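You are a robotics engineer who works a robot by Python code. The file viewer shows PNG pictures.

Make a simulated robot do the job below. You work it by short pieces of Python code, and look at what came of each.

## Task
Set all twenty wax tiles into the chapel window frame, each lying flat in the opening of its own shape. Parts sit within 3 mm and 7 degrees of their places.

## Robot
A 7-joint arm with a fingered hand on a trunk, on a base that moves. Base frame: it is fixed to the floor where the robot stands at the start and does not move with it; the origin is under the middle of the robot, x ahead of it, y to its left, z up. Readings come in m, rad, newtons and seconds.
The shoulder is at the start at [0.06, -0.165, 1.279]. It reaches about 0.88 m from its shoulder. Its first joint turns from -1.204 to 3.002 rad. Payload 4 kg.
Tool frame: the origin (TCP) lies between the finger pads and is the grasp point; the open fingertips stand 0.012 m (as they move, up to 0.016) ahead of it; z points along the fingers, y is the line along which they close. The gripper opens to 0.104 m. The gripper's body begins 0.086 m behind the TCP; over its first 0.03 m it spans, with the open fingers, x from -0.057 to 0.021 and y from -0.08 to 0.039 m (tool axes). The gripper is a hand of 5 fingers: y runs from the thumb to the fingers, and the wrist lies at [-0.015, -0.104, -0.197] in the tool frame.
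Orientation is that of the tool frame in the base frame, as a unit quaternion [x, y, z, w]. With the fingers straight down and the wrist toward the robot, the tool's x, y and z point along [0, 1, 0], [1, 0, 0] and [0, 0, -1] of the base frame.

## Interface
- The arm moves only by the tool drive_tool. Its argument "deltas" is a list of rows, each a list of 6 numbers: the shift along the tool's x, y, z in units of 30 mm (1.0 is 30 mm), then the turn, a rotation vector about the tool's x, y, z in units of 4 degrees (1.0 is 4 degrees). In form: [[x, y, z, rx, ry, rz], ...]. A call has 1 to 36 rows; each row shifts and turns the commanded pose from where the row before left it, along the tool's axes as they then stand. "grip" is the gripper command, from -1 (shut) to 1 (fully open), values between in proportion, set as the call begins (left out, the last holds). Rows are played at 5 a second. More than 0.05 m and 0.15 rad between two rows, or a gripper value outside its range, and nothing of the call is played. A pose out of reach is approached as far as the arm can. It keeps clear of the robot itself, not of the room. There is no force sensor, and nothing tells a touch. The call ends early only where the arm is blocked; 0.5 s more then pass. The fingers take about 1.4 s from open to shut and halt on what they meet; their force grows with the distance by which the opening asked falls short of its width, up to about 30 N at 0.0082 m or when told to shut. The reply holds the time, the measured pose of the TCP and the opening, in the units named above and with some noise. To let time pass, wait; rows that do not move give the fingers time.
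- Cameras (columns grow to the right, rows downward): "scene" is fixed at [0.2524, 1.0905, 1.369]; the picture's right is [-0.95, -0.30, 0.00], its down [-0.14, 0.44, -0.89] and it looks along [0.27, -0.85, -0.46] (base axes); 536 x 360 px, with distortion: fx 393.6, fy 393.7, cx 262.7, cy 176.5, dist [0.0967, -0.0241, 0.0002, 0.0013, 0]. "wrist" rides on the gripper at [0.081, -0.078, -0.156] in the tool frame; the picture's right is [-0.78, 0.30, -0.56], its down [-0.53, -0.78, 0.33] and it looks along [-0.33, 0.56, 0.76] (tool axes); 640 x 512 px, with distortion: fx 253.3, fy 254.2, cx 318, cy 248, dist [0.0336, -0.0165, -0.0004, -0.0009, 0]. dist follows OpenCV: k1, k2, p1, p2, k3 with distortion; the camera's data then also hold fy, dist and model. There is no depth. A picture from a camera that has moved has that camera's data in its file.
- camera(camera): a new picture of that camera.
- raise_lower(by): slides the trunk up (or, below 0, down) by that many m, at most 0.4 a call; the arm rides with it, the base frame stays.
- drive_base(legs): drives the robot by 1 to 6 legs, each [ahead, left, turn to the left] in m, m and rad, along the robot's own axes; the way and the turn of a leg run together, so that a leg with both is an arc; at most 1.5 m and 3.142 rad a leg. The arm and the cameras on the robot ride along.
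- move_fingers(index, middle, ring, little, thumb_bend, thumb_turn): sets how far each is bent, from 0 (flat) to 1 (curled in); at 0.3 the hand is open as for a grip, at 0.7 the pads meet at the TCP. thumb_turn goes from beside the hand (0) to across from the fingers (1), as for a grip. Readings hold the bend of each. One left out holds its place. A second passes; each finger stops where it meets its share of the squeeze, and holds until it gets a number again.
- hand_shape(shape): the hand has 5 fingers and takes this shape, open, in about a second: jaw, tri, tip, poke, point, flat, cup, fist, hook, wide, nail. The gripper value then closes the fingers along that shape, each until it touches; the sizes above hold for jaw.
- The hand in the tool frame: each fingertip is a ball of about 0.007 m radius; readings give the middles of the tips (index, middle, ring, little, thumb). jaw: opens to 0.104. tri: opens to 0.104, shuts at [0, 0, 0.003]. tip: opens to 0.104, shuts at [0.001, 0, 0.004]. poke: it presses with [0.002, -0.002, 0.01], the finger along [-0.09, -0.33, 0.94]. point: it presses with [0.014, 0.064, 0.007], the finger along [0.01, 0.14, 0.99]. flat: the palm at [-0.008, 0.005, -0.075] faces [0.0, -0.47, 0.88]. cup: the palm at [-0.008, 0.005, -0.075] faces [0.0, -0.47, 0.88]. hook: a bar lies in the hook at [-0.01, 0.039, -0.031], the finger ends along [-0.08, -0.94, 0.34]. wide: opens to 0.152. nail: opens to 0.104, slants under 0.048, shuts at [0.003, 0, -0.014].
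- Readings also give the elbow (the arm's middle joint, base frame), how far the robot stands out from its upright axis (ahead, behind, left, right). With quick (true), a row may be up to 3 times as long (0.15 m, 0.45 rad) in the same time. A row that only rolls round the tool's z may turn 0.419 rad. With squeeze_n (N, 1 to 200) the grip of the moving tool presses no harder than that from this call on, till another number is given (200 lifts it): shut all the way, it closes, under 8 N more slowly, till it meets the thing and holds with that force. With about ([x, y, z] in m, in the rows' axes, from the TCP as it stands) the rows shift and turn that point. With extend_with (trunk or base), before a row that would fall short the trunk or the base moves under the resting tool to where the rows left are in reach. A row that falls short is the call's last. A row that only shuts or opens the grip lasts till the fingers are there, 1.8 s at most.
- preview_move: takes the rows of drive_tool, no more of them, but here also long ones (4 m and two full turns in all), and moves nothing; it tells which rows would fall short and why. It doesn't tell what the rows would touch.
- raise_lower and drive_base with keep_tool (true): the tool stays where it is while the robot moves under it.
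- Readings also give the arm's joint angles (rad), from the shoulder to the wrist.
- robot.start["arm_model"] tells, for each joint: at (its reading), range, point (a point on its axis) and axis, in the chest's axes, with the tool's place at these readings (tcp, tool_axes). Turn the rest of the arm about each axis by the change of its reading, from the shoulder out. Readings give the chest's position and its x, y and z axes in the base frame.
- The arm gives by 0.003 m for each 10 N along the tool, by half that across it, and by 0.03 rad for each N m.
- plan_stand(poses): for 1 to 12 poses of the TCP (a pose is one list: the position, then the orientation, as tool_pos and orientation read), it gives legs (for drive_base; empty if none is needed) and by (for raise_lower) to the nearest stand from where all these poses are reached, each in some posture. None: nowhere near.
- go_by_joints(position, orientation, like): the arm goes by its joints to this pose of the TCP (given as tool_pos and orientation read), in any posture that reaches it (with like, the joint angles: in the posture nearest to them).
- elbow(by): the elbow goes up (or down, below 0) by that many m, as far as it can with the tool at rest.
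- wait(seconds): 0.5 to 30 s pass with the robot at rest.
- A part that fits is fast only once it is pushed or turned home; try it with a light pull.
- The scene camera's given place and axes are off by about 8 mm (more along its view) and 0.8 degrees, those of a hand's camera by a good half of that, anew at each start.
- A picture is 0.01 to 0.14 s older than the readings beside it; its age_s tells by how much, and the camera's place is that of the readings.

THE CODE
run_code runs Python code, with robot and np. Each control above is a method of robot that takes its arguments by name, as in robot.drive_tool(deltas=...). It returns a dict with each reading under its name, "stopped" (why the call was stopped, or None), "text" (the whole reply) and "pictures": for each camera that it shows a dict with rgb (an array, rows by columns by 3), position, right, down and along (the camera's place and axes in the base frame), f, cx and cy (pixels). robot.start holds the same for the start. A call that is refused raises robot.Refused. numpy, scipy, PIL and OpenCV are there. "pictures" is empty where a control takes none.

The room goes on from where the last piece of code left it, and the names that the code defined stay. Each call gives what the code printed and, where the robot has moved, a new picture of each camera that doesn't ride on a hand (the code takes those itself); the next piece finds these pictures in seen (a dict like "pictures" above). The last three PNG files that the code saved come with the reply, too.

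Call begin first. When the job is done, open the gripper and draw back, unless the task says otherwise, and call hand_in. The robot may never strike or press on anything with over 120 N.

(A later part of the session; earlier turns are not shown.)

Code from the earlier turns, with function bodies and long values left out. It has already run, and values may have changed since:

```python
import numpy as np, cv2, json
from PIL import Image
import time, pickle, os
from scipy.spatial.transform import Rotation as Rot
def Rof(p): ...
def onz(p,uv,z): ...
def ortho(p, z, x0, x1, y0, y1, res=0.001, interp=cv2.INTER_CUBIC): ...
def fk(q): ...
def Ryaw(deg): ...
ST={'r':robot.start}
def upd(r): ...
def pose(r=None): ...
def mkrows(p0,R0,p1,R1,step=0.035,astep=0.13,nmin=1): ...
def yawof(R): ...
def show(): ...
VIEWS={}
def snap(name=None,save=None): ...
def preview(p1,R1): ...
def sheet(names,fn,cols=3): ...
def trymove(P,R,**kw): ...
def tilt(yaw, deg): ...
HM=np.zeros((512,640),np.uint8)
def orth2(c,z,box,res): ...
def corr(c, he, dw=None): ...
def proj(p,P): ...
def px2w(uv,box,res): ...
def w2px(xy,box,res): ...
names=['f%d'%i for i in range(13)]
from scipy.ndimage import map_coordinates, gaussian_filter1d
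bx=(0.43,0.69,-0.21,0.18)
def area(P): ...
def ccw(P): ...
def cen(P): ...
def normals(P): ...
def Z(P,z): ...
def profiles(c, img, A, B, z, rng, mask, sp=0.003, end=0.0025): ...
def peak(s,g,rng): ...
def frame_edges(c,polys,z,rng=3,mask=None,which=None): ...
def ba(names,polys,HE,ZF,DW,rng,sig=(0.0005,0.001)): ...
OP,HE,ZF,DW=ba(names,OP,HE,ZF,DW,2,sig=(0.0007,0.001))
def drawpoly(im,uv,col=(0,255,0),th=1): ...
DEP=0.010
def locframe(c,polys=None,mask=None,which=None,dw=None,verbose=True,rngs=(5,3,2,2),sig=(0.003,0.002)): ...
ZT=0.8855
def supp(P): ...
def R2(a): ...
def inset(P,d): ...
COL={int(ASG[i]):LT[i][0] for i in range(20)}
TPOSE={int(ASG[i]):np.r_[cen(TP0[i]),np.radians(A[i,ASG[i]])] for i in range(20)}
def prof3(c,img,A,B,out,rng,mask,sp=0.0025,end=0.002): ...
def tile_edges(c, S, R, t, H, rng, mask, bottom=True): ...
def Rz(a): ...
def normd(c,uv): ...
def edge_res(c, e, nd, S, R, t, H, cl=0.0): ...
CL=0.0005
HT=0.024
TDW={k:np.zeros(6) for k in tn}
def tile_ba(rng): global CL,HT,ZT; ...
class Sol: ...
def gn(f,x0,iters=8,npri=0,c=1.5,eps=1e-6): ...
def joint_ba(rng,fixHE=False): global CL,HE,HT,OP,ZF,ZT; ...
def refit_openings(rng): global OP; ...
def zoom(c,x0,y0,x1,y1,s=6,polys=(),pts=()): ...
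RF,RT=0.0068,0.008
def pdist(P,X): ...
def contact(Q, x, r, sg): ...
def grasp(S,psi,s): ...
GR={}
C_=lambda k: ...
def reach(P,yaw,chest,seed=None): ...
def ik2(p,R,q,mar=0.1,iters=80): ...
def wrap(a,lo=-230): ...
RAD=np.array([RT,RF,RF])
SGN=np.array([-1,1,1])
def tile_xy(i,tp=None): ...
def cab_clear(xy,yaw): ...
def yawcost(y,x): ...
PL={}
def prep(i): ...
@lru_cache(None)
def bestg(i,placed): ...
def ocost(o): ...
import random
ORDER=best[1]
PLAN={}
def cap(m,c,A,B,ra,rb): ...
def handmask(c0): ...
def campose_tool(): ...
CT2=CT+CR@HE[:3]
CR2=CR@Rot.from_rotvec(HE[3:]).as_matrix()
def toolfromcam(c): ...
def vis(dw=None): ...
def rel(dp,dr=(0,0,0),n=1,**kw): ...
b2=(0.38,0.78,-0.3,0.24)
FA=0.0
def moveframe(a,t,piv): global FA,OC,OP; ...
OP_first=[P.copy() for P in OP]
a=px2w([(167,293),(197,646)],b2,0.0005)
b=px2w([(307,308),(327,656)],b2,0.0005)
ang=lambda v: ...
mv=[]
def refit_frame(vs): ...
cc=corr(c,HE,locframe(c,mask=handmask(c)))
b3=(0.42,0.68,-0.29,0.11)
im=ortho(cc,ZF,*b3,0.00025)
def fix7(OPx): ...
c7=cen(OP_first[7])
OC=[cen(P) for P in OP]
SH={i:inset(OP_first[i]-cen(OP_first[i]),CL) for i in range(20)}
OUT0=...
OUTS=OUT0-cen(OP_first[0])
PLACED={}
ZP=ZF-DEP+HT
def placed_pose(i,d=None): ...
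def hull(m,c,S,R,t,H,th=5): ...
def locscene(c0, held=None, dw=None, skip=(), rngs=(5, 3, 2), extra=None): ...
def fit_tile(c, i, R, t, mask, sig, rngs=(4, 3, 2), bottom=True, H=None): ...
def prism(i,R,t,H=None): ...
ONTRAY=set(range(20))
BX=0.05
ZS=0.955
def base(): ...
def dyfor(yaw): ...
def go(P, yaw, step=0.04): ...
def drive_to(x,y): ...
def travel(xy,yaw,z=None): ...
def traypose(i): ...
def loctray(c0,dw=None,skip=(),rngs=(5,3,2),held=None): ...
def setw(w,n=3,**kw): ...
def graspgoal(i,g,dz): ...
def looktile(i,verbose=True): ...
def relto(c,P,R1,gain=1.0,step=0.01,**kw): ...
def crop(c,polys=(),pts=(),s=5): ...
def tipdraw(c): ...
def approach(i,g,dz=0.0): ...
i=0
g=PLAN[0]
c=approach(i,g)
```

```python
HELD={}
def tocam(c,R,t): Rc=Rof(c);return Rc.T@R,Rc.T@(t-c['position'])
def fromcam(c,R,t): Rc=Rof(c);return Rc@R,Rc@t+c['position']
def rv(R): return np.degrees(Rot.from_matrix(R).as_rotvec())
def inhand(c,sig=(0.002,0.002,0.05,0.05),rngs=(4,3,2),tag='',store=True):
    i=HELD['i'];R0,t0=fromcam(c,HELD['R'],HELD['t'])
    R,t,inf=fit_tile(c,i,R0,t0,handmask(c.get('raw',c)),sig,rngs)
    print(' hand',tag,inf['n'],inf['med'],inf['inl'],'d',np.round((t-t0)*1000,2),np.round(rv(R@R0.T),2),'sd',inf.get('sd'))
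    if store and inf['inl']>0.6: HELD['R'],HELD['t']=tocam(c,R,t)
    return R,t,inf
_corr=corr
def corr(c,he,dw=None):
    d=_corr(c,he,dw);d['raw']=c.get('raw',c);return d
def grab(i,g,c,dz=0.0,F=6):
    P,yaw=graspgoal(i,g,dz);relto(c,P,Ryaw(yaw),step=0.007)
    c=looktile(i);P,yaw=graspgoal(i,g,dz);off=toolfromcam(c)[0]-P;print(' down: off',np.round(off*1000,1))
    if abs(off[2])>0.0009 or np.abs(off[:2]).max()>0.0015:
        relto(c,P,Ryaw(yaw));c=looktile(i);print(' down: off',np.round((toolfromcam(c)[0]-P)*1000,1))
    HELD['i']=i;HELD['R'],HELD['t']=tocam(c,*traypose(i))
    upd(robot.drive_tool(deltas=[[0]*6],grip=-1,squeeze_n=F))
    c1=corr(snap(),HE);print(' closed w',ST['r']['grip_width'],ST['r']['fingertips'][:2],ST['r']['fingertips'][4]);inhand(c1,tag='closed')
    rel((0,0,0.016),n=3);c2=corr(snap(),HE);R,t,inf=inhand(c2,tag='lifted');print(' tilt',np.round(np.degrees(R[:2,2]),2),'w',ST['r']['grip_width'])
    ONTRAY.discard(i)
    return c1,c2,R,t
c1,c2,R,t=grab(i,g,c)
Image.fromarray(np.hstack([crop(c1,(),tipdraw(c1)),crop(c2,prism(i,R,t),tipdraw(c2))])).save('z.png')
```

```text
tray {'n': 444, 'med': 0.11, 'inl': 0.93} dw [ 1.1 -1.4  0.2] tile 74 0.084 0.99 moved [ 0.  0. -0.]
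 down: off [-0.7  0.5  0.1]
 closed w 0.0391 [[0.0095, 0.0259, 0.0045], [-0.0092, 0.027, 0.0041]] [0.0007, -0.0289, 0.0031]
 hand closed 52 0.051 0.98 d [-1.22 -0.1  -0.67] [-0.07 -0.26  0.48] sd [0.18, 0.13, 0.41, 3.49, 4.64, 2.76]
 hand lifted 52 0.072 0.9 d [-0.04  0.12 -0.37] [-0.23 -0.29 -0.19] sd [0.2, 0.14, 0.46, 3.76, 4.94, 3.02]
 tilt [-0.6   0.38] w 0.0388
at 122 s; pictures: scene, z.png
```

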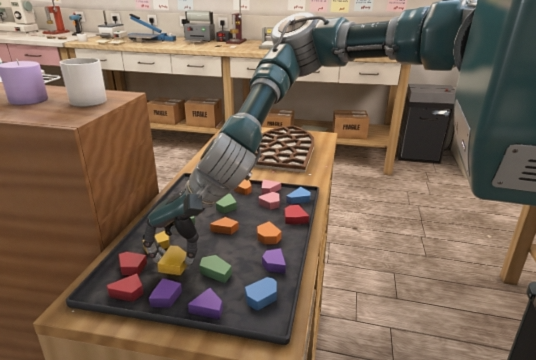

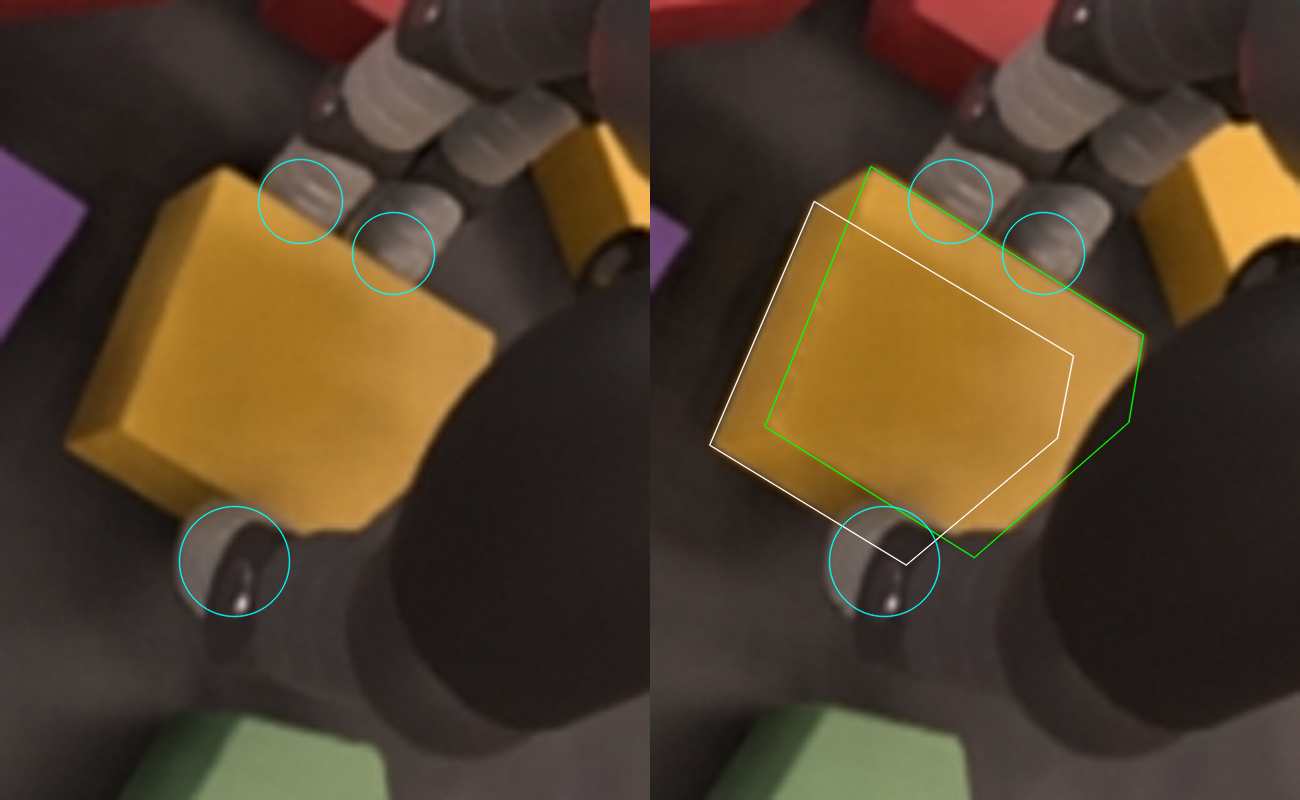

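```python
def heldt(): return (HELD['i'],HELD['R'],HELD['t'])
def lookplace(dw=None,refit=True,tag='',sig=(0.0004,0.0003,0.008,0.01),rngs=(5,3,2)):
    c0=snap();dw,inf=locscene(c0,heldt(),dw,rngs=rngs)
    if dw is None or inf['inl']<0.7 or inf['n']<80 or np.abs(dw[:3]).max()>0.006:
        ST['bad']=corr(c0,HE);raise RuntimeError('frame not where expected %s %s'%(inf,dw))
    c=corr(c0,HE,dw);i=HELD['i'];R0,t0=fromcam(c,HELD['R'],HELD['t']);R,t=R0,t0;inf2={}
    if refit:
        R1,t1,inf2=fit_tile(c,i,R0,t0,handmask(c0),sig,(2.5,2),bottom=t0[2]-HT>ZF+0.0005)
        if inf2['inl']>0.6 and inf2['n']>=15: R,t=R1,t1
    B=Z(SH[i],-HT)@R.T+t;N,L=normals(OP[i]);clr=-(((B[:,None,:2]-OP[i])*N).sum(-1)).max()*1000
    bc=t-R[:,2]*HT;err=np.r_[(bc[:2]-OC[i])*1000,(bc[2]-ZF)*1000];er=rv(R@Rz(FA).T)
    print(' %s fr %d/%.2f tile %s/%s slip %s %s | err %s rot %s clr %.2f'%(tag,inf['n'],inf['inl'],inf2.get('n'),inf2.get('inl'),np.round((t-t0)*1000,1),np.round(rv(R@R0.T),1),np.round(err,2),np.round(er,2),clr))
    return dict(c=c,dw=dw,R=R,t=t,bc=bc,err=err,er=er,clr=clr,slip=(t-t0)*1000,srot=rv(R@R0.T),inf2=inf2,low=(B[:,2].min()-ZF)*1000,high=(B[:,2].max()-ZF)*1000)
def correct(s,h,gain=1.0,rot=True,step=0.006,lat=True):
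    i=HELD['i'];p,R=toolfromcam(s['c'])
    dR=Rot.from_rotvec(np.radians(-s['er'])*gain*(1 if rot else 0)).as_matrix()
    d=np.r_[(OC[i]-s['bc'][:2])*gain*(1 if lat else 0),ZF+h-s['bc'][2]]
    p1=s['bc']+d+dR@(p-s['bc'])
    r=upd(robot.drive_tool(deltas=mkrows(p,R,p1,dR@R,step)))
    if r['stopped']: raise RuntimeError(r['stopped'])
def carry():
    i=HELD['i'];Rt=CR2@HELD['R'];tt=CR2@HELD['t']+CT2   # tile in tool axes
    Rw=Rz(FA)@Rt.T;yaw=wrap(yawof(Rw),-200);P=np.r_[OC[i],0]-Ryaw(yaw)@tt
    travel(P[:2],yaw,P[2]+ZF+HT+0.022)
    s=lookplace(tag='high');correct(s,0.013)
    return lookplace(s['dw'],tag='13mm')
def align(s,h=0.002,tol=0.38,n=7):
    for k in range(n):
        correct(s,h,gain=1.0 if k==0 else 0.8,rot=(k==0 or abs(s['er'][2])>0.25 or np.abs(s['er'][:2]).max()>0.8))
        s=lookplace(s['dw'],tag='al%d'%k,rngs=(3,2))
        if s['clr']>tol:break
    return s
def pic(s,draw=True):
    i=HELD['i'];return crop(s['c'],(prism(i,s['R'],s['t'])+[(Z(OP[i],ZF),(0,0,255))]) if draw else ())
s=carry();s=align(s)
Image.fromarray(np.hstack([pic(s,False),pic(s)])).save('z.png')
```

```text
high fr 460/0.99 tile 43/0.74 slip [-0.1 -0.3 -0.2] [ 0.6 -0.2  0.2] | err [ 0.15 -1.11 21.09] rot [ 0.22 -1.32  0.62] clr -0.44
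 13mm fr 424/0.99 tile 46/0.8 slip [-0.2 -0.3 -0.3] [ 0.7 -0.3  0.1] | err [-1.000e-02  5.600e-01  1.321e+01] rot [ 0.17 -0.28 -0.45] clr -0.08
 al0 fr 368/0.99 tile 53/0.85 slip [-0.  -0.2 -0.4] [-0.4 -0.1 -0.6] | err [ 0.65 -0.5   1.98] rot [-1.58  0.26 -0.63] clr -0.25
 al1 fr 342/0.99 tile 52/0.87 slip [-0.  -0.1 -0.3] [-0.2  0.1 -0.5] | err [-0.62  0.22  1.98] rot [0.18 0.51 0.05] clr 0.01
 al2 fr 344/0.99 tile 53/0.81 slip [-0.1 -0.1 -0.3] [-0.2 -0.1 -0.6] | err [0.25 0.19 2.59] rot [ 0.16  0.28 -0.08] clr 0.35
 al3 fr 337/0.99 tile 51/0.82 slip [-0.  -0.1 -0.2] [-0.3 -0.  -0.5] | err [-0.07 -0.05  2.  ] rot [ 0.11  0.38 -0.03] clr 0.56
at 137 s; pictures: scene, z.png
```

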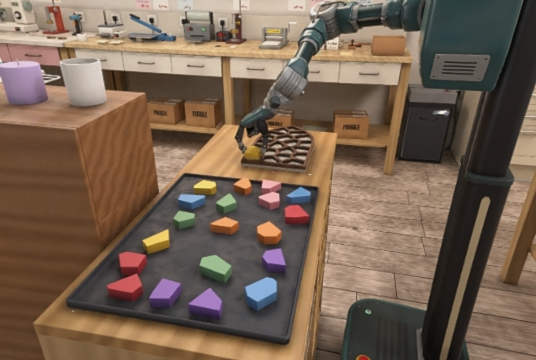

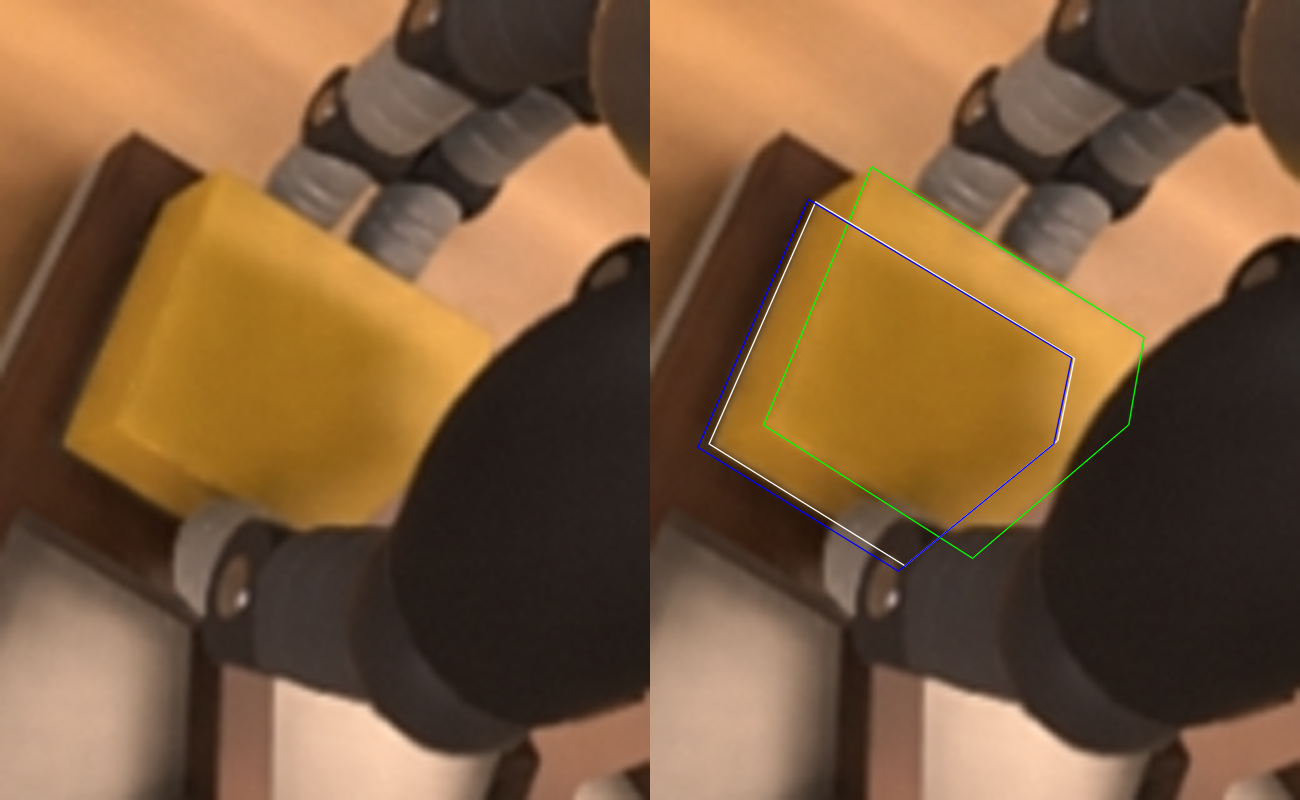

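```python
correct(s,-0.002,rot=False,lat=False,step=0.002);s=lookplace(s['dw'],tag='in1',rngs=(3,2),sig=(0.001,0.001,0.04,0.02));ims=[pic(s,False)]
if s['err'][2]<-1 and np.abs(s['srot'][:2]).max()<1.5:
    correct(s,-0.005,rot=False,gain=0.5,step=0.002);s=lookplace(s['dw'],tag='in2',rngs=(3,2),sig=(0.001,0.001,0.04,0.02));ims.append(pic(s,False))
Image.fromarray(np.hstack(ims)).save('z.png')
```

```text
in1 fr 334/0.99 tile 28/0.93 slip [-0.1 -0.3 -0.4] [-1.7  1.1 -0.7] | err [-0.89 -1.18 -1.54] rot [-1.38  1.58 -0.21] clr -0.89
at 138 s; pictures: scene, z.png
```

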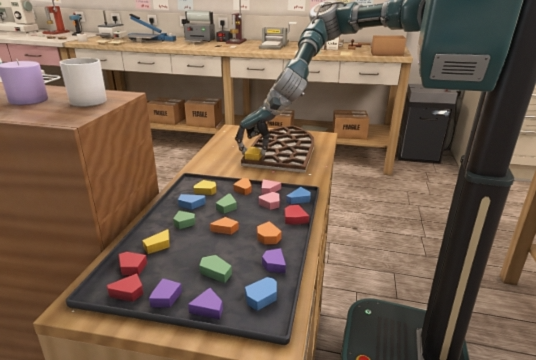

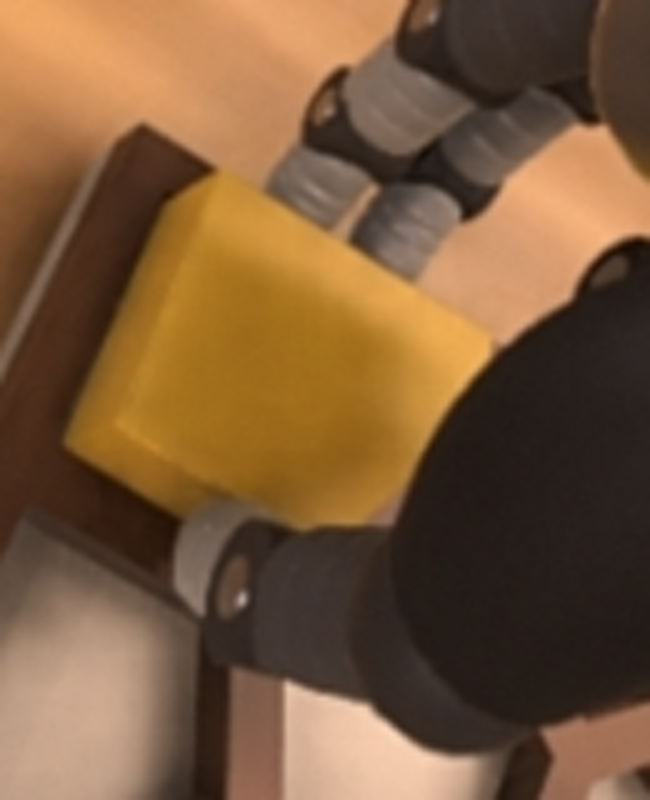

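```python
def tile_edges(c,S,R,t,H,rng,mask,bottom=True):
    img=c['rgb'].astype(np.float32);N,L=normals(S);out=[]
    T=Z(S,0)@R.T+t;dn=-R[:,2]*H;W=np.array([0.3,0.45,0.25])
    for j in range(len(S)):
        A,B=T[j],T[(j+1)%len(S)];n3=R@np.r_[N[j],0]
        r=prof3(c,img,A,B,n3,rng,mask)
        if r is None: continue
        u,nn,s,pr,P=r
        side=((proj(c,P+dn)-u)*nn).sum(1)
        g=np.sqrt((gaussian_filter1d(pr,2,axis=1,order=1)*4)**2@W)
        for k in range(len(u)):
            if side[k]<-0.3: kind=0
            elif side[k]>2.5: kind=1
            else: continue
            d,st,ok=peak(s,g[k][None],rng if kind==0 else min(rng,max(1.5,side[k]/2)))
            if ok[0] and st[0]>4: out.append((j,kind,*(u[k]+d[0]*nn[k]),st[0]))
        if bottom and side.mean()>4:
            r=prof3(c,img,A+dn,B+dn,n3,rng,mask)
            if r is None: continue
            u,nn,s,pr,P=r
            g=np.sqrt((gaussian_filter1d(pr,2,axis=1,order=1)*4)**2@W)
            d,st,ok=peak(s,g,min(rng,side.mean()/2))
            for k in np.where(ok&(st>4))[0]: out.append((j,2,*(u[k]+d[k]*nn[k]),st[k]))
    return np.array(out).reshape(-1,5)
def edgerep(c,i,R,t,bottom=True):
    e=tile_edges(c,SH[i],R,t,HT,2.5,handmask(c['raw']),bottom);r=edge_res(c,e,normd(c,e[:,2:4]),SH[i],R,t,HT)
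    print('  edges',' '.join('%d/%d:n%d %.2f(s%.0f)'%(j,k,m.sum(),np.median(r[m]),np.median(e[m,4])) for j in range(len(SH[i])) for k in range(3) for m in[(e[:,0]==j)&(e[:,1]==k)] if m.any()))
for c in(c1,c2,s['c']): edgerep(c,0,*fromcam(c,HELD['R'],HELD['t']))
s=lookplace(s['dw'],refit=False,tag='rigid');s=lookplace(s['dw'],tag='refit')
```

```text
edges 0/1:n6 -0.25(s18) 0/2:n7 -0.06(s24) 3/0:n9 0.18(s41) 4/1:n16 -0.40(s18) 4/2:n16 -0.25(s19)
  edges 0/1:n5 0.07(s10) 0/2:n7 -0.02(s34) 3/0:n8 -0.03(s45) 4/1:n12 -0.11(s6) 4/2:n16 0.01(s36)
  edges 0/1:n6 0.17(s10) 0/2:n7 -0.06(s30) 3/0:n8 -0.48(s8) 4/1:n14 0.16(s7) 4/2:n16 -0.16(s25)
 rigid fr 331/0.98 tile None/None slip [0. 0. 0.] [0. 0. 0.] | err [-0.58 -0.33 -1.53] rot [0.37 0.43 0.52] clr -0.14
 refit fr 329/0.98 tile 27/0.96 slip [-0.1  0.1 -0.2] [-0.1  0.3 -0.1] | err [-0.84 -0.34 -1.71] rot [0.26 0.77 0.42] clr -0.36
at 139 s; pictures: scene
```

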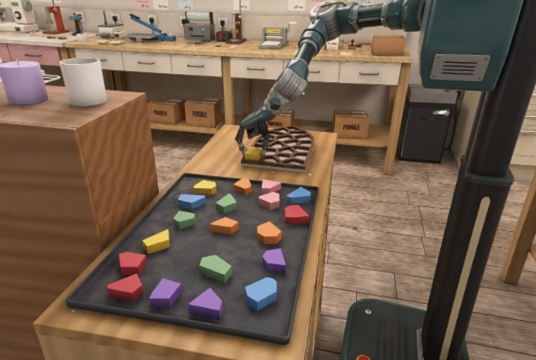

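```python
s=lookplace(s['dw'],refit=False,tag='rigid')
correct(s,-0.0045,rot=False,gain=0.8,step=0.002);s=lookplace(s['dw'],tag='in2',rngs=(3,2),sig=(0.001,0.001,0.02,0.01))
edgerep(s['c'],0,*fromcam(s['c'],HELD['R'],HELD['t']));print(ST['r']['grip_width'],ST['r']['fingertips'])
Image.fromarray(np.hstack([pic(s,False),pic(s)])).save('z.png')
```

```text
rigid fr 326/0.98 tile None/None slip [0. 0. 0.] [0. 0. 0.] | err [-0.56 -0.39 -1.52] rot [0.37 0.44 0.51] clr -0.12
 in2 fr 311/0.99 tile 27/0.96 slip [ 0.   0.  -0.4] [ 0.2  0.4 -0.2] | err [ 0.03  0.3  -5.86] rot [0.53 0.79 0.29] clr 0.25
  edges 0/1:n6 -0.02(s13) 0/2:n7 -1.36(s21) 3/0:n8 -0.42(s26) 4/1:n15 0.21(s10) 4/2:n16 -1.49(s20)
0.0377 [[0.0085, 0.0273, 0.004], [-0.0092, 0.027, 0.0041], [-0.0254, -0.0034, -0.0661], [-0.037, -0.0062, -0.0695], [0.0004, -0.0293, 0.0032]]
at 141 s; pictures: scene, z.png
```

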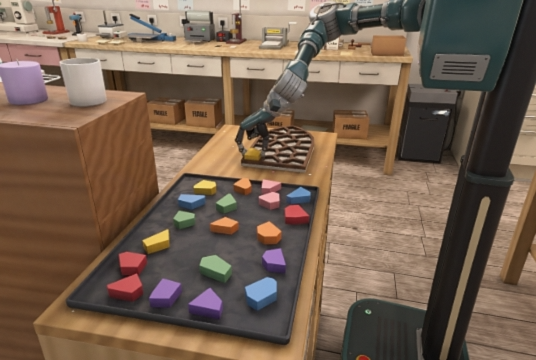

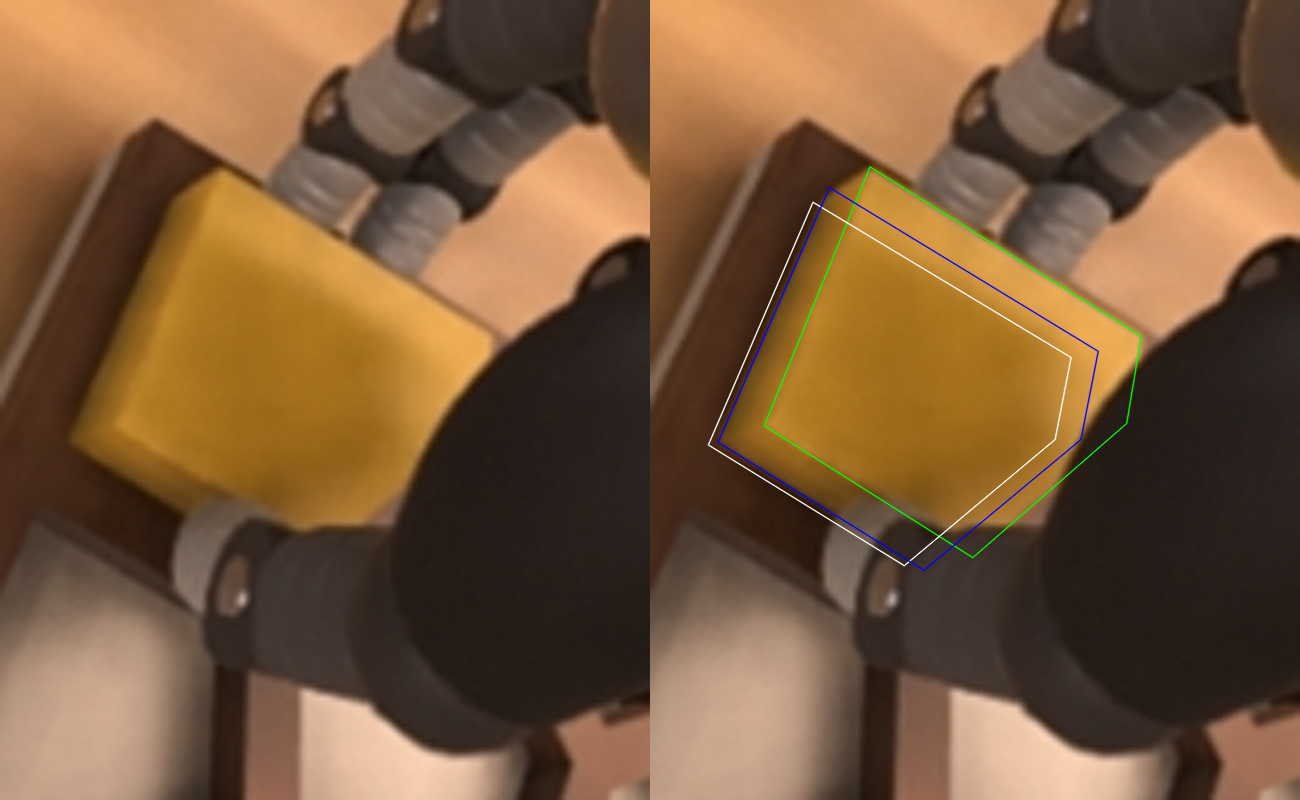

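```python
def check(i,c0=None,store=True):
    c0=c0 or snap();dw,inf=locscene(c0,skip=(i,));c=corr(c0,HE,dw);m=handmask(c0)
    R0,t0=placed_pose(i,np.zeros(3))
    R,t,f1=fit_tile(c,i,R0,t0,m,(0.0007,0.004,0.06,0.02),(4,3,2),bottom=False,H=HT-DEP)
    R2_,t2,f2=fit_tile(c,i,R0,t0,m,(0.001,0.00005,0.0005,0.03),(3,2),bottom=False,H=HT-DEP)
    d=np.r_[R2(-FA)@(t2[:2]-OC[i]),np.radians(rv(R2_@Rz(FA).T)[2])]
    print(' check',i,'fr',inf['n'],inf['inl'],'free',f1['n'],f1['inl'],np.round((t-t0)*1000,2),np.round(rv(R@R0.T),1),'| flat',f2['n'],f2['med'],f2['inl'],np.round(d[:2]*1000,2),round(float(np.degrees(d[2])),2))
    ok=f2['inl']>0.75 and f2['n']>=20 and np.abs(d[:2]).max()<0.0013 and abs(t[2]-t0[2])<0.0012
    if store and ok:PLACED[i]=d
    return ok,c,(R2_,t2)
def release(g,extra=0.006):
    i=HELD['i'];setw(g['w']+g['du']+extra,n=5)
    rel((0,0,0.03),n=4);HELD.clear()
    return check(i)
ok,c,pt=release(g);print(ok)
Image.fromarray(np.hstack([crop(c),crop(c,prism(0,*pt,HT-DEP))])).save('z.png')
```

```text
check 0 fr 431 1.0 free 61 0.98 [ 0.22  0.16 -0.62] [0.1 0.2 0.6] | flat 61 0.134 0.98 [-0.02  0.37] 0.63
True
at 144 s; pictures: scene, z.png
```

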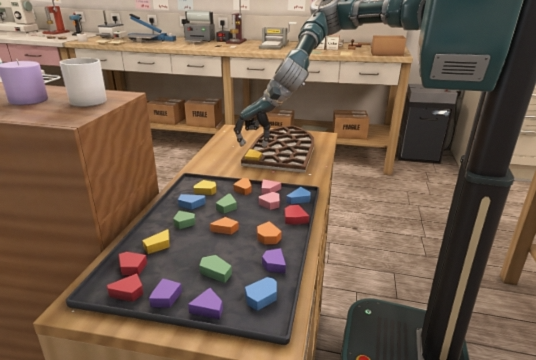

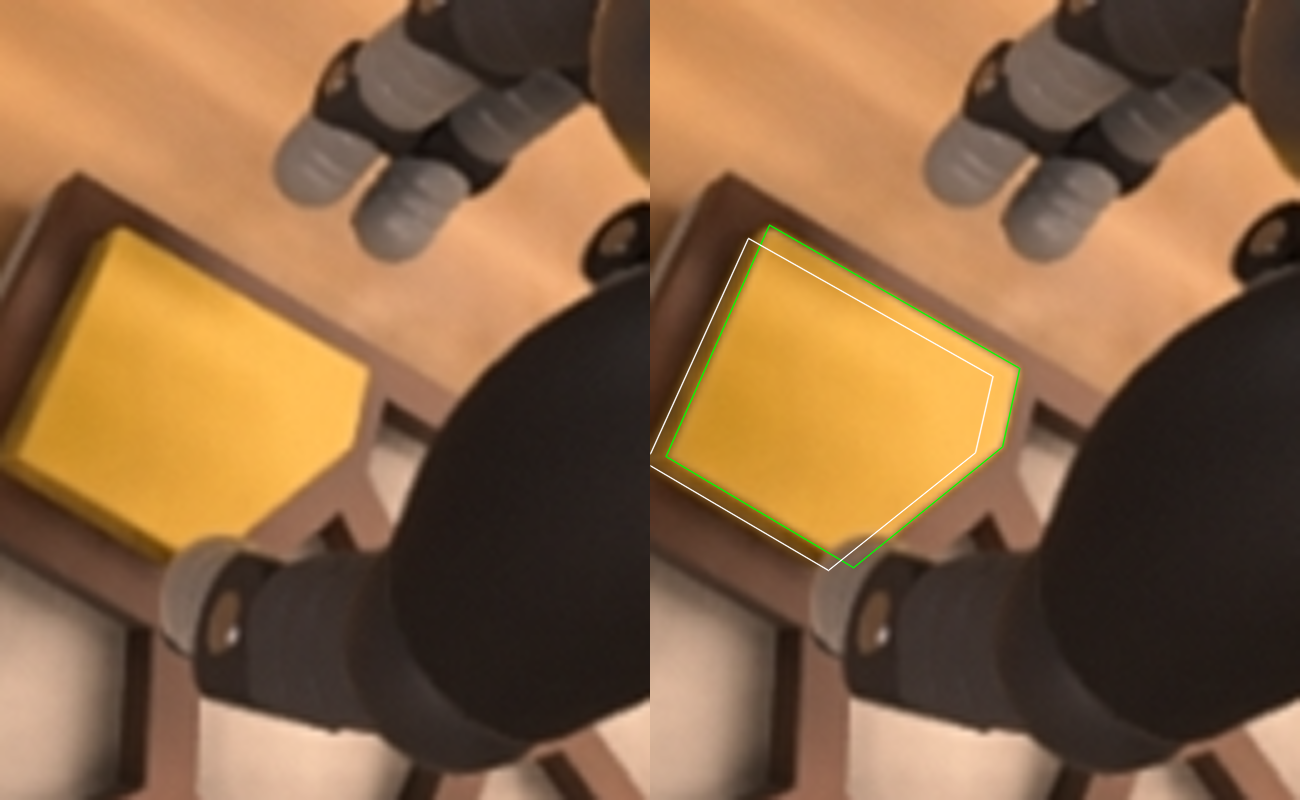

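```python
def grab(i,g,c,dz=0.0,F=6):
    P,yaw=graspgoal(i,g,dz);relto(c,P,Ryaw(yaw),step=0.007)
    c=looktile(i,False);P,yaw=graspgoal(i,g,dz);off=toolfromcam(c)[0]-P
    for k in range(2):
        if abs(off[2])>0.0007 or np.abs(off[:2]).max()>0.0013:
            relto(c,P,Ryaw(yaw),gain=0.8);c=looktile(i,False);off=toolfromcam(c)[0]-P
    print(' down: off',np.round(off*1000,1))
    HELD.clear();HELD['i']=i;HELD['g']=g
    upd(robot.drive_tool(deltas=[[0]*6],grip=-1,squeeze_n=F))
    c0=snap();dw,inf=loctray(c0,skip=(i,)) if len(ONTRAY)>1 else (np.zeros(6),dict(n=0))
    c1=corr(c0,HE,dw);R0,t0=traypose(i)
    if inf['n']<80:  # few landmarks: take the hand as unmoved while closing
        R0,t0=fromcam(c1,*tocam(c,R0,t0))
    HELD['R'],HELD['t']=tocam(c1,R0,t0)
    R,t,inf=inhand(c1,(0.002,0.0002,0.005,0.08),(5,3,2),tag='closed')
    if inf['inl']<0.7: R,t,inf=inhand(c1,(0.002,0.001,0.05,0.08),(4,3,2),tag='closed2')
    rel((0,0,0.016),n=3);c2=corr(snap(),HE);R,t,inf=inhand(c2,(0.001,0.0003,0.015,0.03),tag='lifted');print(' tilt',np.round(np.degrees(R[:2,2]),2),'w',ST['r']['grip_width'],'of %.4f'%g['w'])
    ST['pics']=[crop(c2,prism(i,R,t),tipdraw(c2))]
    if inf['inl']<0.7 or inf['n']<20 or ST['r']['grip_width']<g['w']-0.01: raise RuntimeError('grasp doubtful')
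    ONTRAY.discard(i)
def pick(i,g,dz=0.0): grab(i,g,approach(i,g),dz)
def trayclear(i,g,tp=None):
    tp=TPOSE[i] if tp is None else tp
    u=np.array([np.cos(np.radians(g['psi'])),np.sin(np.radians(g['psi']))]);m=0.05
    X=np.vstack([g['tips']+o*SGN[:,None]*u for o in(0,0.005+g['du']/2)])@R2(tp[2]).T+tp[:2]
    for k in ONTRAY:
        if k!=i and np.linalg.norm(TPOSE[k][:2]-tp[:2])<0.13: m=min(m,(pdist(tile_xy(k),X)[0]-np.r_[RAD,RAD]).min())
    return m*1000
def freespot(i):
    best=(-1,None)
    for x in np.arange(0.45,0.60,0.01):
        for y in np.arange(0.28,0.64,0.01):
            d=min([0.07]+[pdist(tile_xy(k),[x,y])[0][0] for k in ONTRAY if k!=i])
            sc=d-0.02*abs(x-0.52)-0.005*abs(y-TPOSE[i][1])
            if sc>best[0]:best=(sc,np.array([x,y]))
    return best
def planturn(i,g2):
    y2=g2['psi']+np.degrees(TPOSE[i][2]);best=(1e9,)
    for g in GR[i]:
        if g['q0']>18:continue
        P,y1=graspgoal(i,g,0)
        if y1<-110 or y1>30 or cab_clear(P[:2],y1)<0.02: continue
        dl=np.arange(-150,151,5);yp=y1+dl;yq=wrap(y2+dl,-200)
        cc=np.maximum(0,np.abs(yp+40)-45)/10+np.maximum(0,np.abs(yq+40)-45)/10+np.abs(dl)/300
        k=cc.argmin();tot=cc[k]+g['q']/4+max(0,abs(y1+35)-45)/10
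        if tot<best[0] and trayclear(i,g)>3: best=(tot,g,y1,dl[k],yp[k],yq[k])
    return best
def putdown(xy,yaw):
    i=HELD['i'];g=HELD['g'];tt=CR2@HELD['t']+CT2;P=np.r_[xy,ZT]-Ryaw(yaw)@tt
    travel(P[:2],yaw,P[2]+0.025)
    for h in(0.004,0.0002):
        c0=snap();dw,inf=loctray(c0,held=heldt());c=corr(c0,HE,dw);R,t=fromcam(c,HELD['R'],HELD['t'])
        p,Rt=toolfromcam(c);lv=Rot.from_rotvec(np.cross(R[:,2],[0,0,1])).as_matrix()
        relto(c,p+[0,0,ZT+h-t[2]],lv@Rt,step=0.007)
    c0=snap();dw,inf=loctray(c0,held=heldt());c=corr(c0,HE,dw);R,t=fromcam(c,HELD['R'],HELD['t']);print(' put at h %.1f'%((t[2]-ZT)*1000))
    setw(g['w']+g['du']+0.008,n=5);TPOSE[i]=np.r_[t[:2],np.arctan2(R[1,0],R[0,0])];ONTRAY.add(i);HELD.clear()
    rel((0,0,0.03),n=4);c=looktile(i);ST['pics'].append(crop(c,prism(i,*traypose(i))))
def turn(i,g2):
    tot,g,y1,dl,yp,yq=planturn(i,g2);sc,xy=freespot(i)
    print('turn',i,'q0 %.0f pick %.0f put %.0f then %.0f'%(g['q0'],y1,yp,yq),'spot',xy,round(sc,3))
    assert sc>0.048
    pick(i,g);putdown(xy,yp)
def out(): Image.fromarray(np.hstack(ST['pics'][-3:])).save('z.png')
turn(19,PLAN[19]);out()
```

```text
turn 19 q0 17 pick -77 put 3 then -81 spot [0.58 0.5 ] 0.055
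 tray {'n': 228, 'med': 0.084, 'inl': 0.96} dw [ 1.7 -1.3 -0.3] tile 58 0.093 0.97 moved [-0.1 -0.   0.4]
 tray {'n': 210, 'med': 0.101, 'inl': 0.97} dw [ 0.5 -0.3 -1. ] tile 56 0.127 0.93 moved [-0.   0.1  0.2]
 above: off [ 0.4 -0.5 14. ]
 down: off [0.2 0.3 0.2]
 hand closed 31 0.103 0.97 d [-3.57  2.14 -0.06] [ 0.13  0.1  11.41] sd [0.09, 0.13, 0.19, 4.11, 3.54, 5.01]
 hand lifted 27 0.161 0.96 d [ 0.08  0.02 -0.06] [ 0.27  0.09 -0.11] sd [0.11, 0.17, 0.28, 7.61, 5.91, 5.91]
 tilt [ 0.18 -0.35] w 0.034 of 0.0428
 put at h 0.3
 tray {'n': 486, 'med': 0.109, 'inl': 0.91} dw [ 2.1 -1.2  0.8] tile 67 0.099 0.99 moved [-0.5 -0.   2.1]
at 179 s; pictures: scene, z.png
```

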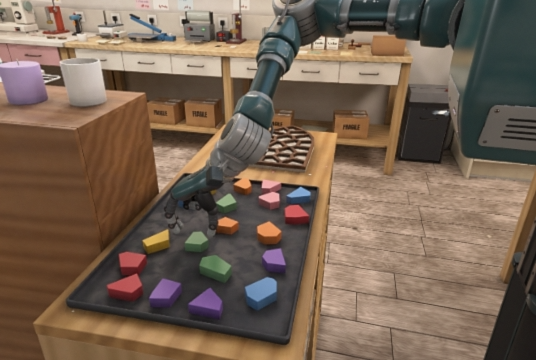

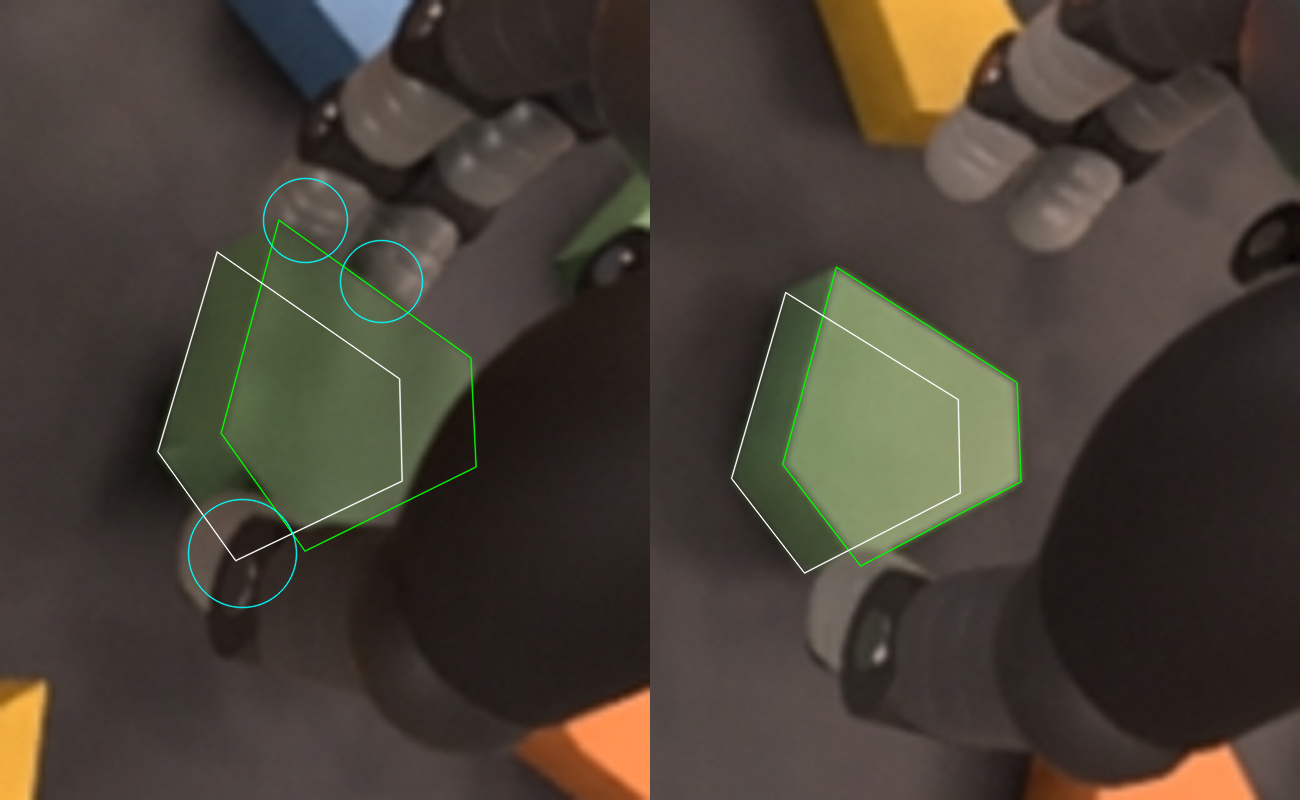

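```python
def handmask(c0,fingers=True):
    c0=c0.get('raw',c0)
    c=corr(c0,HE);p,R=toolfromcam(c);F=np.array(c0['read']['fingertips']);W=lambda v:p+R@np.array(v)
    m=np.zeros((512,640),np.uint8)
    cv2.fillPoly(m,[np.array([(368,225),(378,203),(400,196),(425,202),(580,315),(640,312),(640,512),(490,512),(480,458),(425,415),(408,355),(355,383),(330,370),(329,335),(333,316),(345,295),(366,280),(368,265),(376,255)])],1)
    for k in(0,1):
        a=F[k];b=a+[0.001,0.009,-0.017];d=np.array([a[0]+0.002,0.026+a[1]*0.8,-0.036]);e=np.array([a[0],0.035+a[1]*0.3,-0.07])
        if fingers: cap(m,c,W(a),W(b),0.007,0.008);cap(m,c,W(b),W(d),0.008,0.009);cap(m,c,W(d),W(e),0.009,0.01)
        else:
            u=proj(c,W(a+[0,-0.0055,-0.0035]))[0];cv2.circle(m,(int(round(u[0])),int(round(u[1]))),3,1,-1)
    a=F[4];b=a+[0,-0.006,-0.018];d=np.array([0,a[1]*0.5-0.025,-0.05])
    cap(m,c,W(a),W(b),0.0085,0.0095);cap(m,c,W(b),W(d),0.0095,0.0125)
    return m
def inhand(c,sig=(0.002,0.002,0.05,0.05),rngs=(4,3,2),tag='',store=True):
    i=HELD['i'];R0,t0=fromcam(c,HELD['R'],HELD['t'])
    R,t,inf=fit_tile(c,i,R0,t0,handmask(c,False),sig,rngs)
    print(' hand',tag,inf['n'],inf['med'],inf['inl'],'d',np.round((t-t0)*1000,2),np.round(rv(R@R0.T),2),'sd',inf.get('sd'))
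    if store and inf['inl']>0.6: HELD['R'],HELD['t']=tocam(c,R,t)
    return R,t,inf
GR_old=GR;GR={}
for i in range(20):
    L=[]
    for psi in range(-180,180,2):
        ss=np.arange(-16,17)*0.001
        g=[grasp(SH[i],psi,s) for s in ss];q=np.array([99 if k is None else k[0] for k in g])
        for k in range(2,len(ss)-2):
            qq=q[k-2:k+3].max()
            if qq<29:
                c=g[k][1];du=abs(c[1][0]-c[2][0])
                if du>0.0022:continue
                uf=(c[1][0]+c[2][0])/2;w=uf-c[0][0]-RF-RT;um=(uf+c[0][0]+0.0007)/2;Rm=R2(np.radians(psi))
                L.append(dict(psi=psi,s=ss[k],q=qq+abs(ss[k])*400+du*2500,q0=qq,w=w,du=du,ang=[round(float(a[1])) for a in c],tcp=Rm@[um,ss[k]],tips=np.array([[c[0][0],ss[k]],[c[1][0],ss[k]+0.009],[c[2][0],ss[k]-0.0087]])@Rm.T))
    GR[i]=L;prep(i)
NB={i:[k for k in range(20) if PL[i][2][:,k].min()<10 or PL[i][3][:,k].min()<4] for i in range(20)}
def replan(reps=3,N=12000):
    global ORDER
    for i in range(20):prep(i)
    bestg.cache_clear();done=list(PLACED);todo=[i for i in range(20) if i not in PLACED]
    def oc(o):
        s=set(done);t=0
        for i in o: t+=bestg(i,tuple(k for k in NB[i] if k in s))[0];s.add(i)
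        return t
    best=(1e9,None);n=len(todo)
    for rep in range(reps):
        o=todo[:];random.shuffle(o);c=oc(o)
        for it in range(N):
            T=3*(1-it/N)+0.02;o2=o[:];o2.insert(random.randrange(n),o2.pop(random.randrange(n)));c2=oc(o2)
            if c2<c or random.random()<np.exp((c-c2)/T):o,c=o2,c2
            if c<best[0]:best=(c,o[:])
    ORDER=best[1];s=set(done);print(best[0])
    for i in ORDER:
        t,j,d,c,rg=bestg(i,tuple(k for k in NB[i] if k in s));s.add(i);g=dict(GR[i][j],dins=d,rg=rg);PLAN[i]=g
        print(i,COL[i],'cost %.1f q0 %.0f %s s %.0f du %.1f w %.0f place %d pick %d dins %.1f clr %.1f'%(t,g['q0'],g['ang'],g['s']*1000,g['du']*1000,g['w']*1000,wrap(g['psi']),wrap(g['psi']+np.degrees(TPOSE[i][2])),d,c),'REGRASP' if rg else '')
replan()
```

```text
123.9473638104124
4 yellow cost 3.4 q0 13 [13, 0, 0] s 0 du 0.0 w 31 place -102 pick -29 dins 10.0 clr 50.0 
2 green cost 4.9 q0 16 [2, 1, 1] s -6 du 0.3 w 41 place -76 pick -14 dins 10.0 clr 37.2 
13 red cost 10.8 q0 13 [13, 7, -3] s 2 du 2.1 w 41 place -72 pick -204 dins 10.0 clr 15.6 REGRASP
12 blue cost 10.2 q0 13 [-13, -5, -5] s 0 du 1.6 w 35 place -98 pick 88 dins 10.0 clr 50.0 REGRASP
11 purple cost 4.2 q0 15 [-7, 25, -26] s -1 du 0.4 w 37 place -2 pick 18 dins 10.0 clr 50.0 
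18 pink cost 5.5 q0 9 [9, 2, 2] s 0 du 0.5 w 44 place -144 pick -39 dins 10.0 clr 8.5 
9 purple cost 7.0 q0 3 [-3, -1, -1] s 0 du 0.4 w 36 place 2 pick -180 dins 10.0 clr 50.0 REGRASP
6 orange cost 8.3 q0 18 [-18, -4, -4] s 0 du 1.2 w 33 place 44 pick -102 dins 10.0 clr 50.0 
3 pink cost 3.1 q0 8 [-8, -5, -5] s 0 du 1.6 w 44 place 2 pick -88 dins 10.0 clr 50.0 
14 orange cost 4.5 q0 8 [-8, -5, -5] s 0 du 1.6 w 44 place -28 pick -123 dins 10.0 clr 50.0 
17 orange cost 0.5 q0 1 [1, -1, -1] s 2 du 0.2 w 43 place -44 pick -15 dins 10.0 clr 35.2 
8 red cost 2.0 q0 5 [-5, 0, 0] s -2 du 0.0 w 52 place 24 pick -66 dins 10.0 clr 50.0 
19 green cost 9.8 q0 14 [14, 3, -2] s 0 du 0.4 w 44 place -22 pick -65 dins -0.0 clr 50.0 
5 purple cost 4.3 q0 15 [-1, 0, 0] s 4 du 0.1 w 50 place -36 pick -21 dins 10.0 clr 47.2 
1 blue cost 5.2 q0 16 [-1, -3, -3] s -5 du 1.0 w 44 place 8 pick -19 dins 4.9 clr 50.0 
16 blue cost 10.5 q0 11 [-11, -2, -7] s 0 du 2.1 w 60 place -108 pick 76 dins 10.0 clr 50.0 REGRASP
15 yellow cost 10.1 q0 4 [4, 2, 2] s 0 du 0.5 w 48 place -140 pick -15 dins -0.0 clr 50.0 
10 red cost 9.0 q0 7 [-7, -7, -7] s 0 du 2.1 w 41 place -84 pick -81 dins -0.0 clr 50.0 
7 green cost 10.6 q0 11 [-11, -6, -6] s 0 du 1.7 w 35 place -60 pick -111 dins -0.0 clr 50.0
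at 179 s; pictures: none, as the robot has not moved
```

```python
def lookplace(dw=None,tag='',sig=(0.0006,0.0004,0.012,0.015),rngs=(5,3,2),use=False,quiet=False):
    c0=snap();dw,inf=locscene(c0,heldt(),dw,rngs=rngs)
    if dw is None or inf['inl']<0.7 or inf['n']<60 or np.abs(dw[:3]).max()>0.006:
        ST['bad']=corr(c0,HE);raise RuntimeError('frame not where expected %s %s'%(inf,dw))
    c=corr(c0,HE,dw);i=HELD['i'];R0,t0=fromcam(c,HELD['R'],HELD['t']);R,t=R0,t0
    m=handmask(c0,False)
    for k in PLACED:   # set tiles that stand in front of the held one
        if (OC[k]-OC[i])@(c['position'][:2]-OC[i])>0 and t0[2]-HT<ZP:
            mm=np.zeros_like(m);hull(mm,c,SH[k],*placed_pose(k),0.0001,4);m|=mm
    R1,t1,inf2=fit_tile(c,i,R0,t0,m,sig,(3,2),bottom=t0[2]-HT>ZF+0.0003)
    good=inf2['inl']>0.7 and inf2['n']>=15
    slip=(t1-t0)*1000;srot=rv(R1@R0.T)
    if use and good and (np.abs(slip).max()>0.5 or abs(srot[2])>0.9 or np.abs(srot).max()>1.5):
        R,t=R1,t1;HELD['R'],HELD['t']=tocam(c,R,t);tag+='*'
    B=Z(SH[i],-HT)@R.T+t;N,L=normals(OP[i]);clr=-(((B[:,None,:2]-OP[i])*N).sum(-1)).max()*1000
    bc=t-R[:,2]*HT;err=np.r_[(bc[:2]-OC[i])*1000,(bc[2]-ZF)*1000];er=rv(R@Rz(FA).T)
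    if not quiet:print(' %s fr %d/%.2f tile %s/%s slip %s %s | err %s rot %s clr %.2f'%(tag,inf['n'],inf['inl'],inf2.get('n'),inf2.get('inl'),np.round(slip,1),np.round(srot,1),np.round(err,2),np.round(er,1),clr))
    return dict(c=c,dw=dw,R=R,t=t,bc=bc,err=err,er=er,clr=clr,slip=slip,srot=srot,good=good,R1=R1,t1=t1)
np.set_printoptions(suppress=True,linewidth=200)
def carry():
    i=HELD['i'];Rt=CR2@HELD['R'];tt=CR2@HELD['t']+CT2
    Rw=Rz(FA)@Rt.T;yaw=wrap(yawof(Rw),-200);P=np.r_[OC[i],0]-Ryaw(yaw)@tt
    travel(P[:2],yaw,P[2]+ZF+HT+0.022)
    s=lookplace(tag='high',use=True);correct(s,0.012)
    return lookplace(s['dw'],tag='12mm',use=True)
def align(s,h=0.0016,tol=0.35,n=8):
    for k in range(n):
        correct(s,h,gain=1.0 if k==0 else 0.7,rot=(k==0 or abs(s['er'][2])>0.3 or np.abs(s['er'][:2]).max()>1.0))
        s=lookplace(s['dw'],tag='al%d'%k,rngs=(3,2))
        if s['clr']>tol:break
    return s
def insert(s,depth=0.005):
    ref=s
    for h in(-0.002,-depth):
        correct(s,h,rot=False,gain=0.6,step=0.002)
        s=lookplace(s['dw'],tag='in',rngs=(3,2),sig=(0.001,0.001,0.03,0.015))
        up=s['slip'][2]-ref['slip'][2];tl=np.abs(s['srot']-ref['srot'])[:2].max()
        if not s['good'] or up>0.9 or tl>2.5 or s['err'][2]>h*1000+1.5:
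            print(' CAUGHT? up %.1f tilt %.1f'%(up,tl));return False,s
    return True,s
def finish(s):
    i=HELD['i'];ST['pics'].append(pic(s,False))
    ok,c,pt=release(HELD['g']);ST['pics'].append(crop(c,prism(i,*pt,HT-DEP)[:1]));print('tile',i,'SEATED' if ok else 'DOUBTFUL','placed',len(PLACED))
    return ok
def place(depth=0.005):
    global s
    s=align(carry());ok,s=insert(s,depth)
    if ok: return finish(s)
    ST['pics'].append(pic(s,False));ST['pics'].append(pic(s));return False
pick(4,PLAN[4]);place();out()
```

```text
tray {'n': 364, 'med': 0.106, 'inl': 0.96} dw [-0.5 -0.3  0.1] tile 72 0.044 0.99 moved [ 0.1  0.1 -0. ]
 tray {'n': 335, 'med': 0.104, 'inl': 0.96} dw [ 0.6 -0.4 -0.7] tile 66 0.07 0.97 moved [ 0. -0. -0.]
 above: off [ 0.2 -0.6 14.7]
 down: off [ 0.6  0.7 -0.2]
 hand closed 48 0.058 0.98 d [-0.81 -0.15 -0.08] [-0.13 -0.09  1.46] sd [0.07, 0.11, 0.18, 3.27, 3.59, 3.24]
 hand lifted 46 0.107 0.89 d [ 0.12 -0.16 -0.1 ] [ 1.27 -0.23  0.48] sd [0.09, 0.14, 0.25, 4.57, 5.38, 3.77]
 tilt [-0.16 -1.15] w 0.0271 of 0.0307
 high* fr 395/0.98 tile 45/0.98 slip [-0.6  0.1 -0.5] [-0.3  0.3 -0.2] | err [-0.43 -0.49 22.22] rot [-0.6 -1.  -0.1] clr 0.04
 12mm fr 371/0.98 tile 46/0.98 slip [-0.1 -0.1 -0.2] [0.  0.  0.1] | err [ 0.77 -0.06 11.52] rot [-0.1 -0.2 -0.1] clr -0.12
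 al0 fr 347/0.96 tile 44/0.95 slip [-0.1 -0.5 -0.1] [ 0.9 -0.7 -0.2] | err [-0.94  0.14  1.8 ] rot [ 0.3  0.  -0.1] clr -0.18
 al1 fr 343/0.99 tile 45/0.93 slip [-0.  -0.3  0.3] [ 1.3 -0.7 -0.1] | err [0.23 0.12 1.22] rot [ 0.4  0.  -0.1] clr 0.41
 in fr 342/0.97 tile 29/0.97 slip [ 0.5 -0.1 -0.1] [ 0.  -0.6  0.1] | err [-0.45  1.05 -1.74] rot [ 0.4  0.  -0.1] clr -0.43
 in fr 336/0.98 tile 29/0.97 slip [ 0.5 -0.1 -0.2] [ 0.1 -0.5 -0. ] | err [-0.55 -0.52 -4.4 ] rot [ 0.3  0.  -0.1] clr -0.02
 check 4 fr 400 0.99 free 50 1.0 [0.55 0.27 0.58] [ 0.6 -0.6 -0.2] | flat 50 0.057 0.98 [0.28 0.13] -0.37
tile 4 SEATED placed 2
at 217 s; pictures: scene, z.png
```

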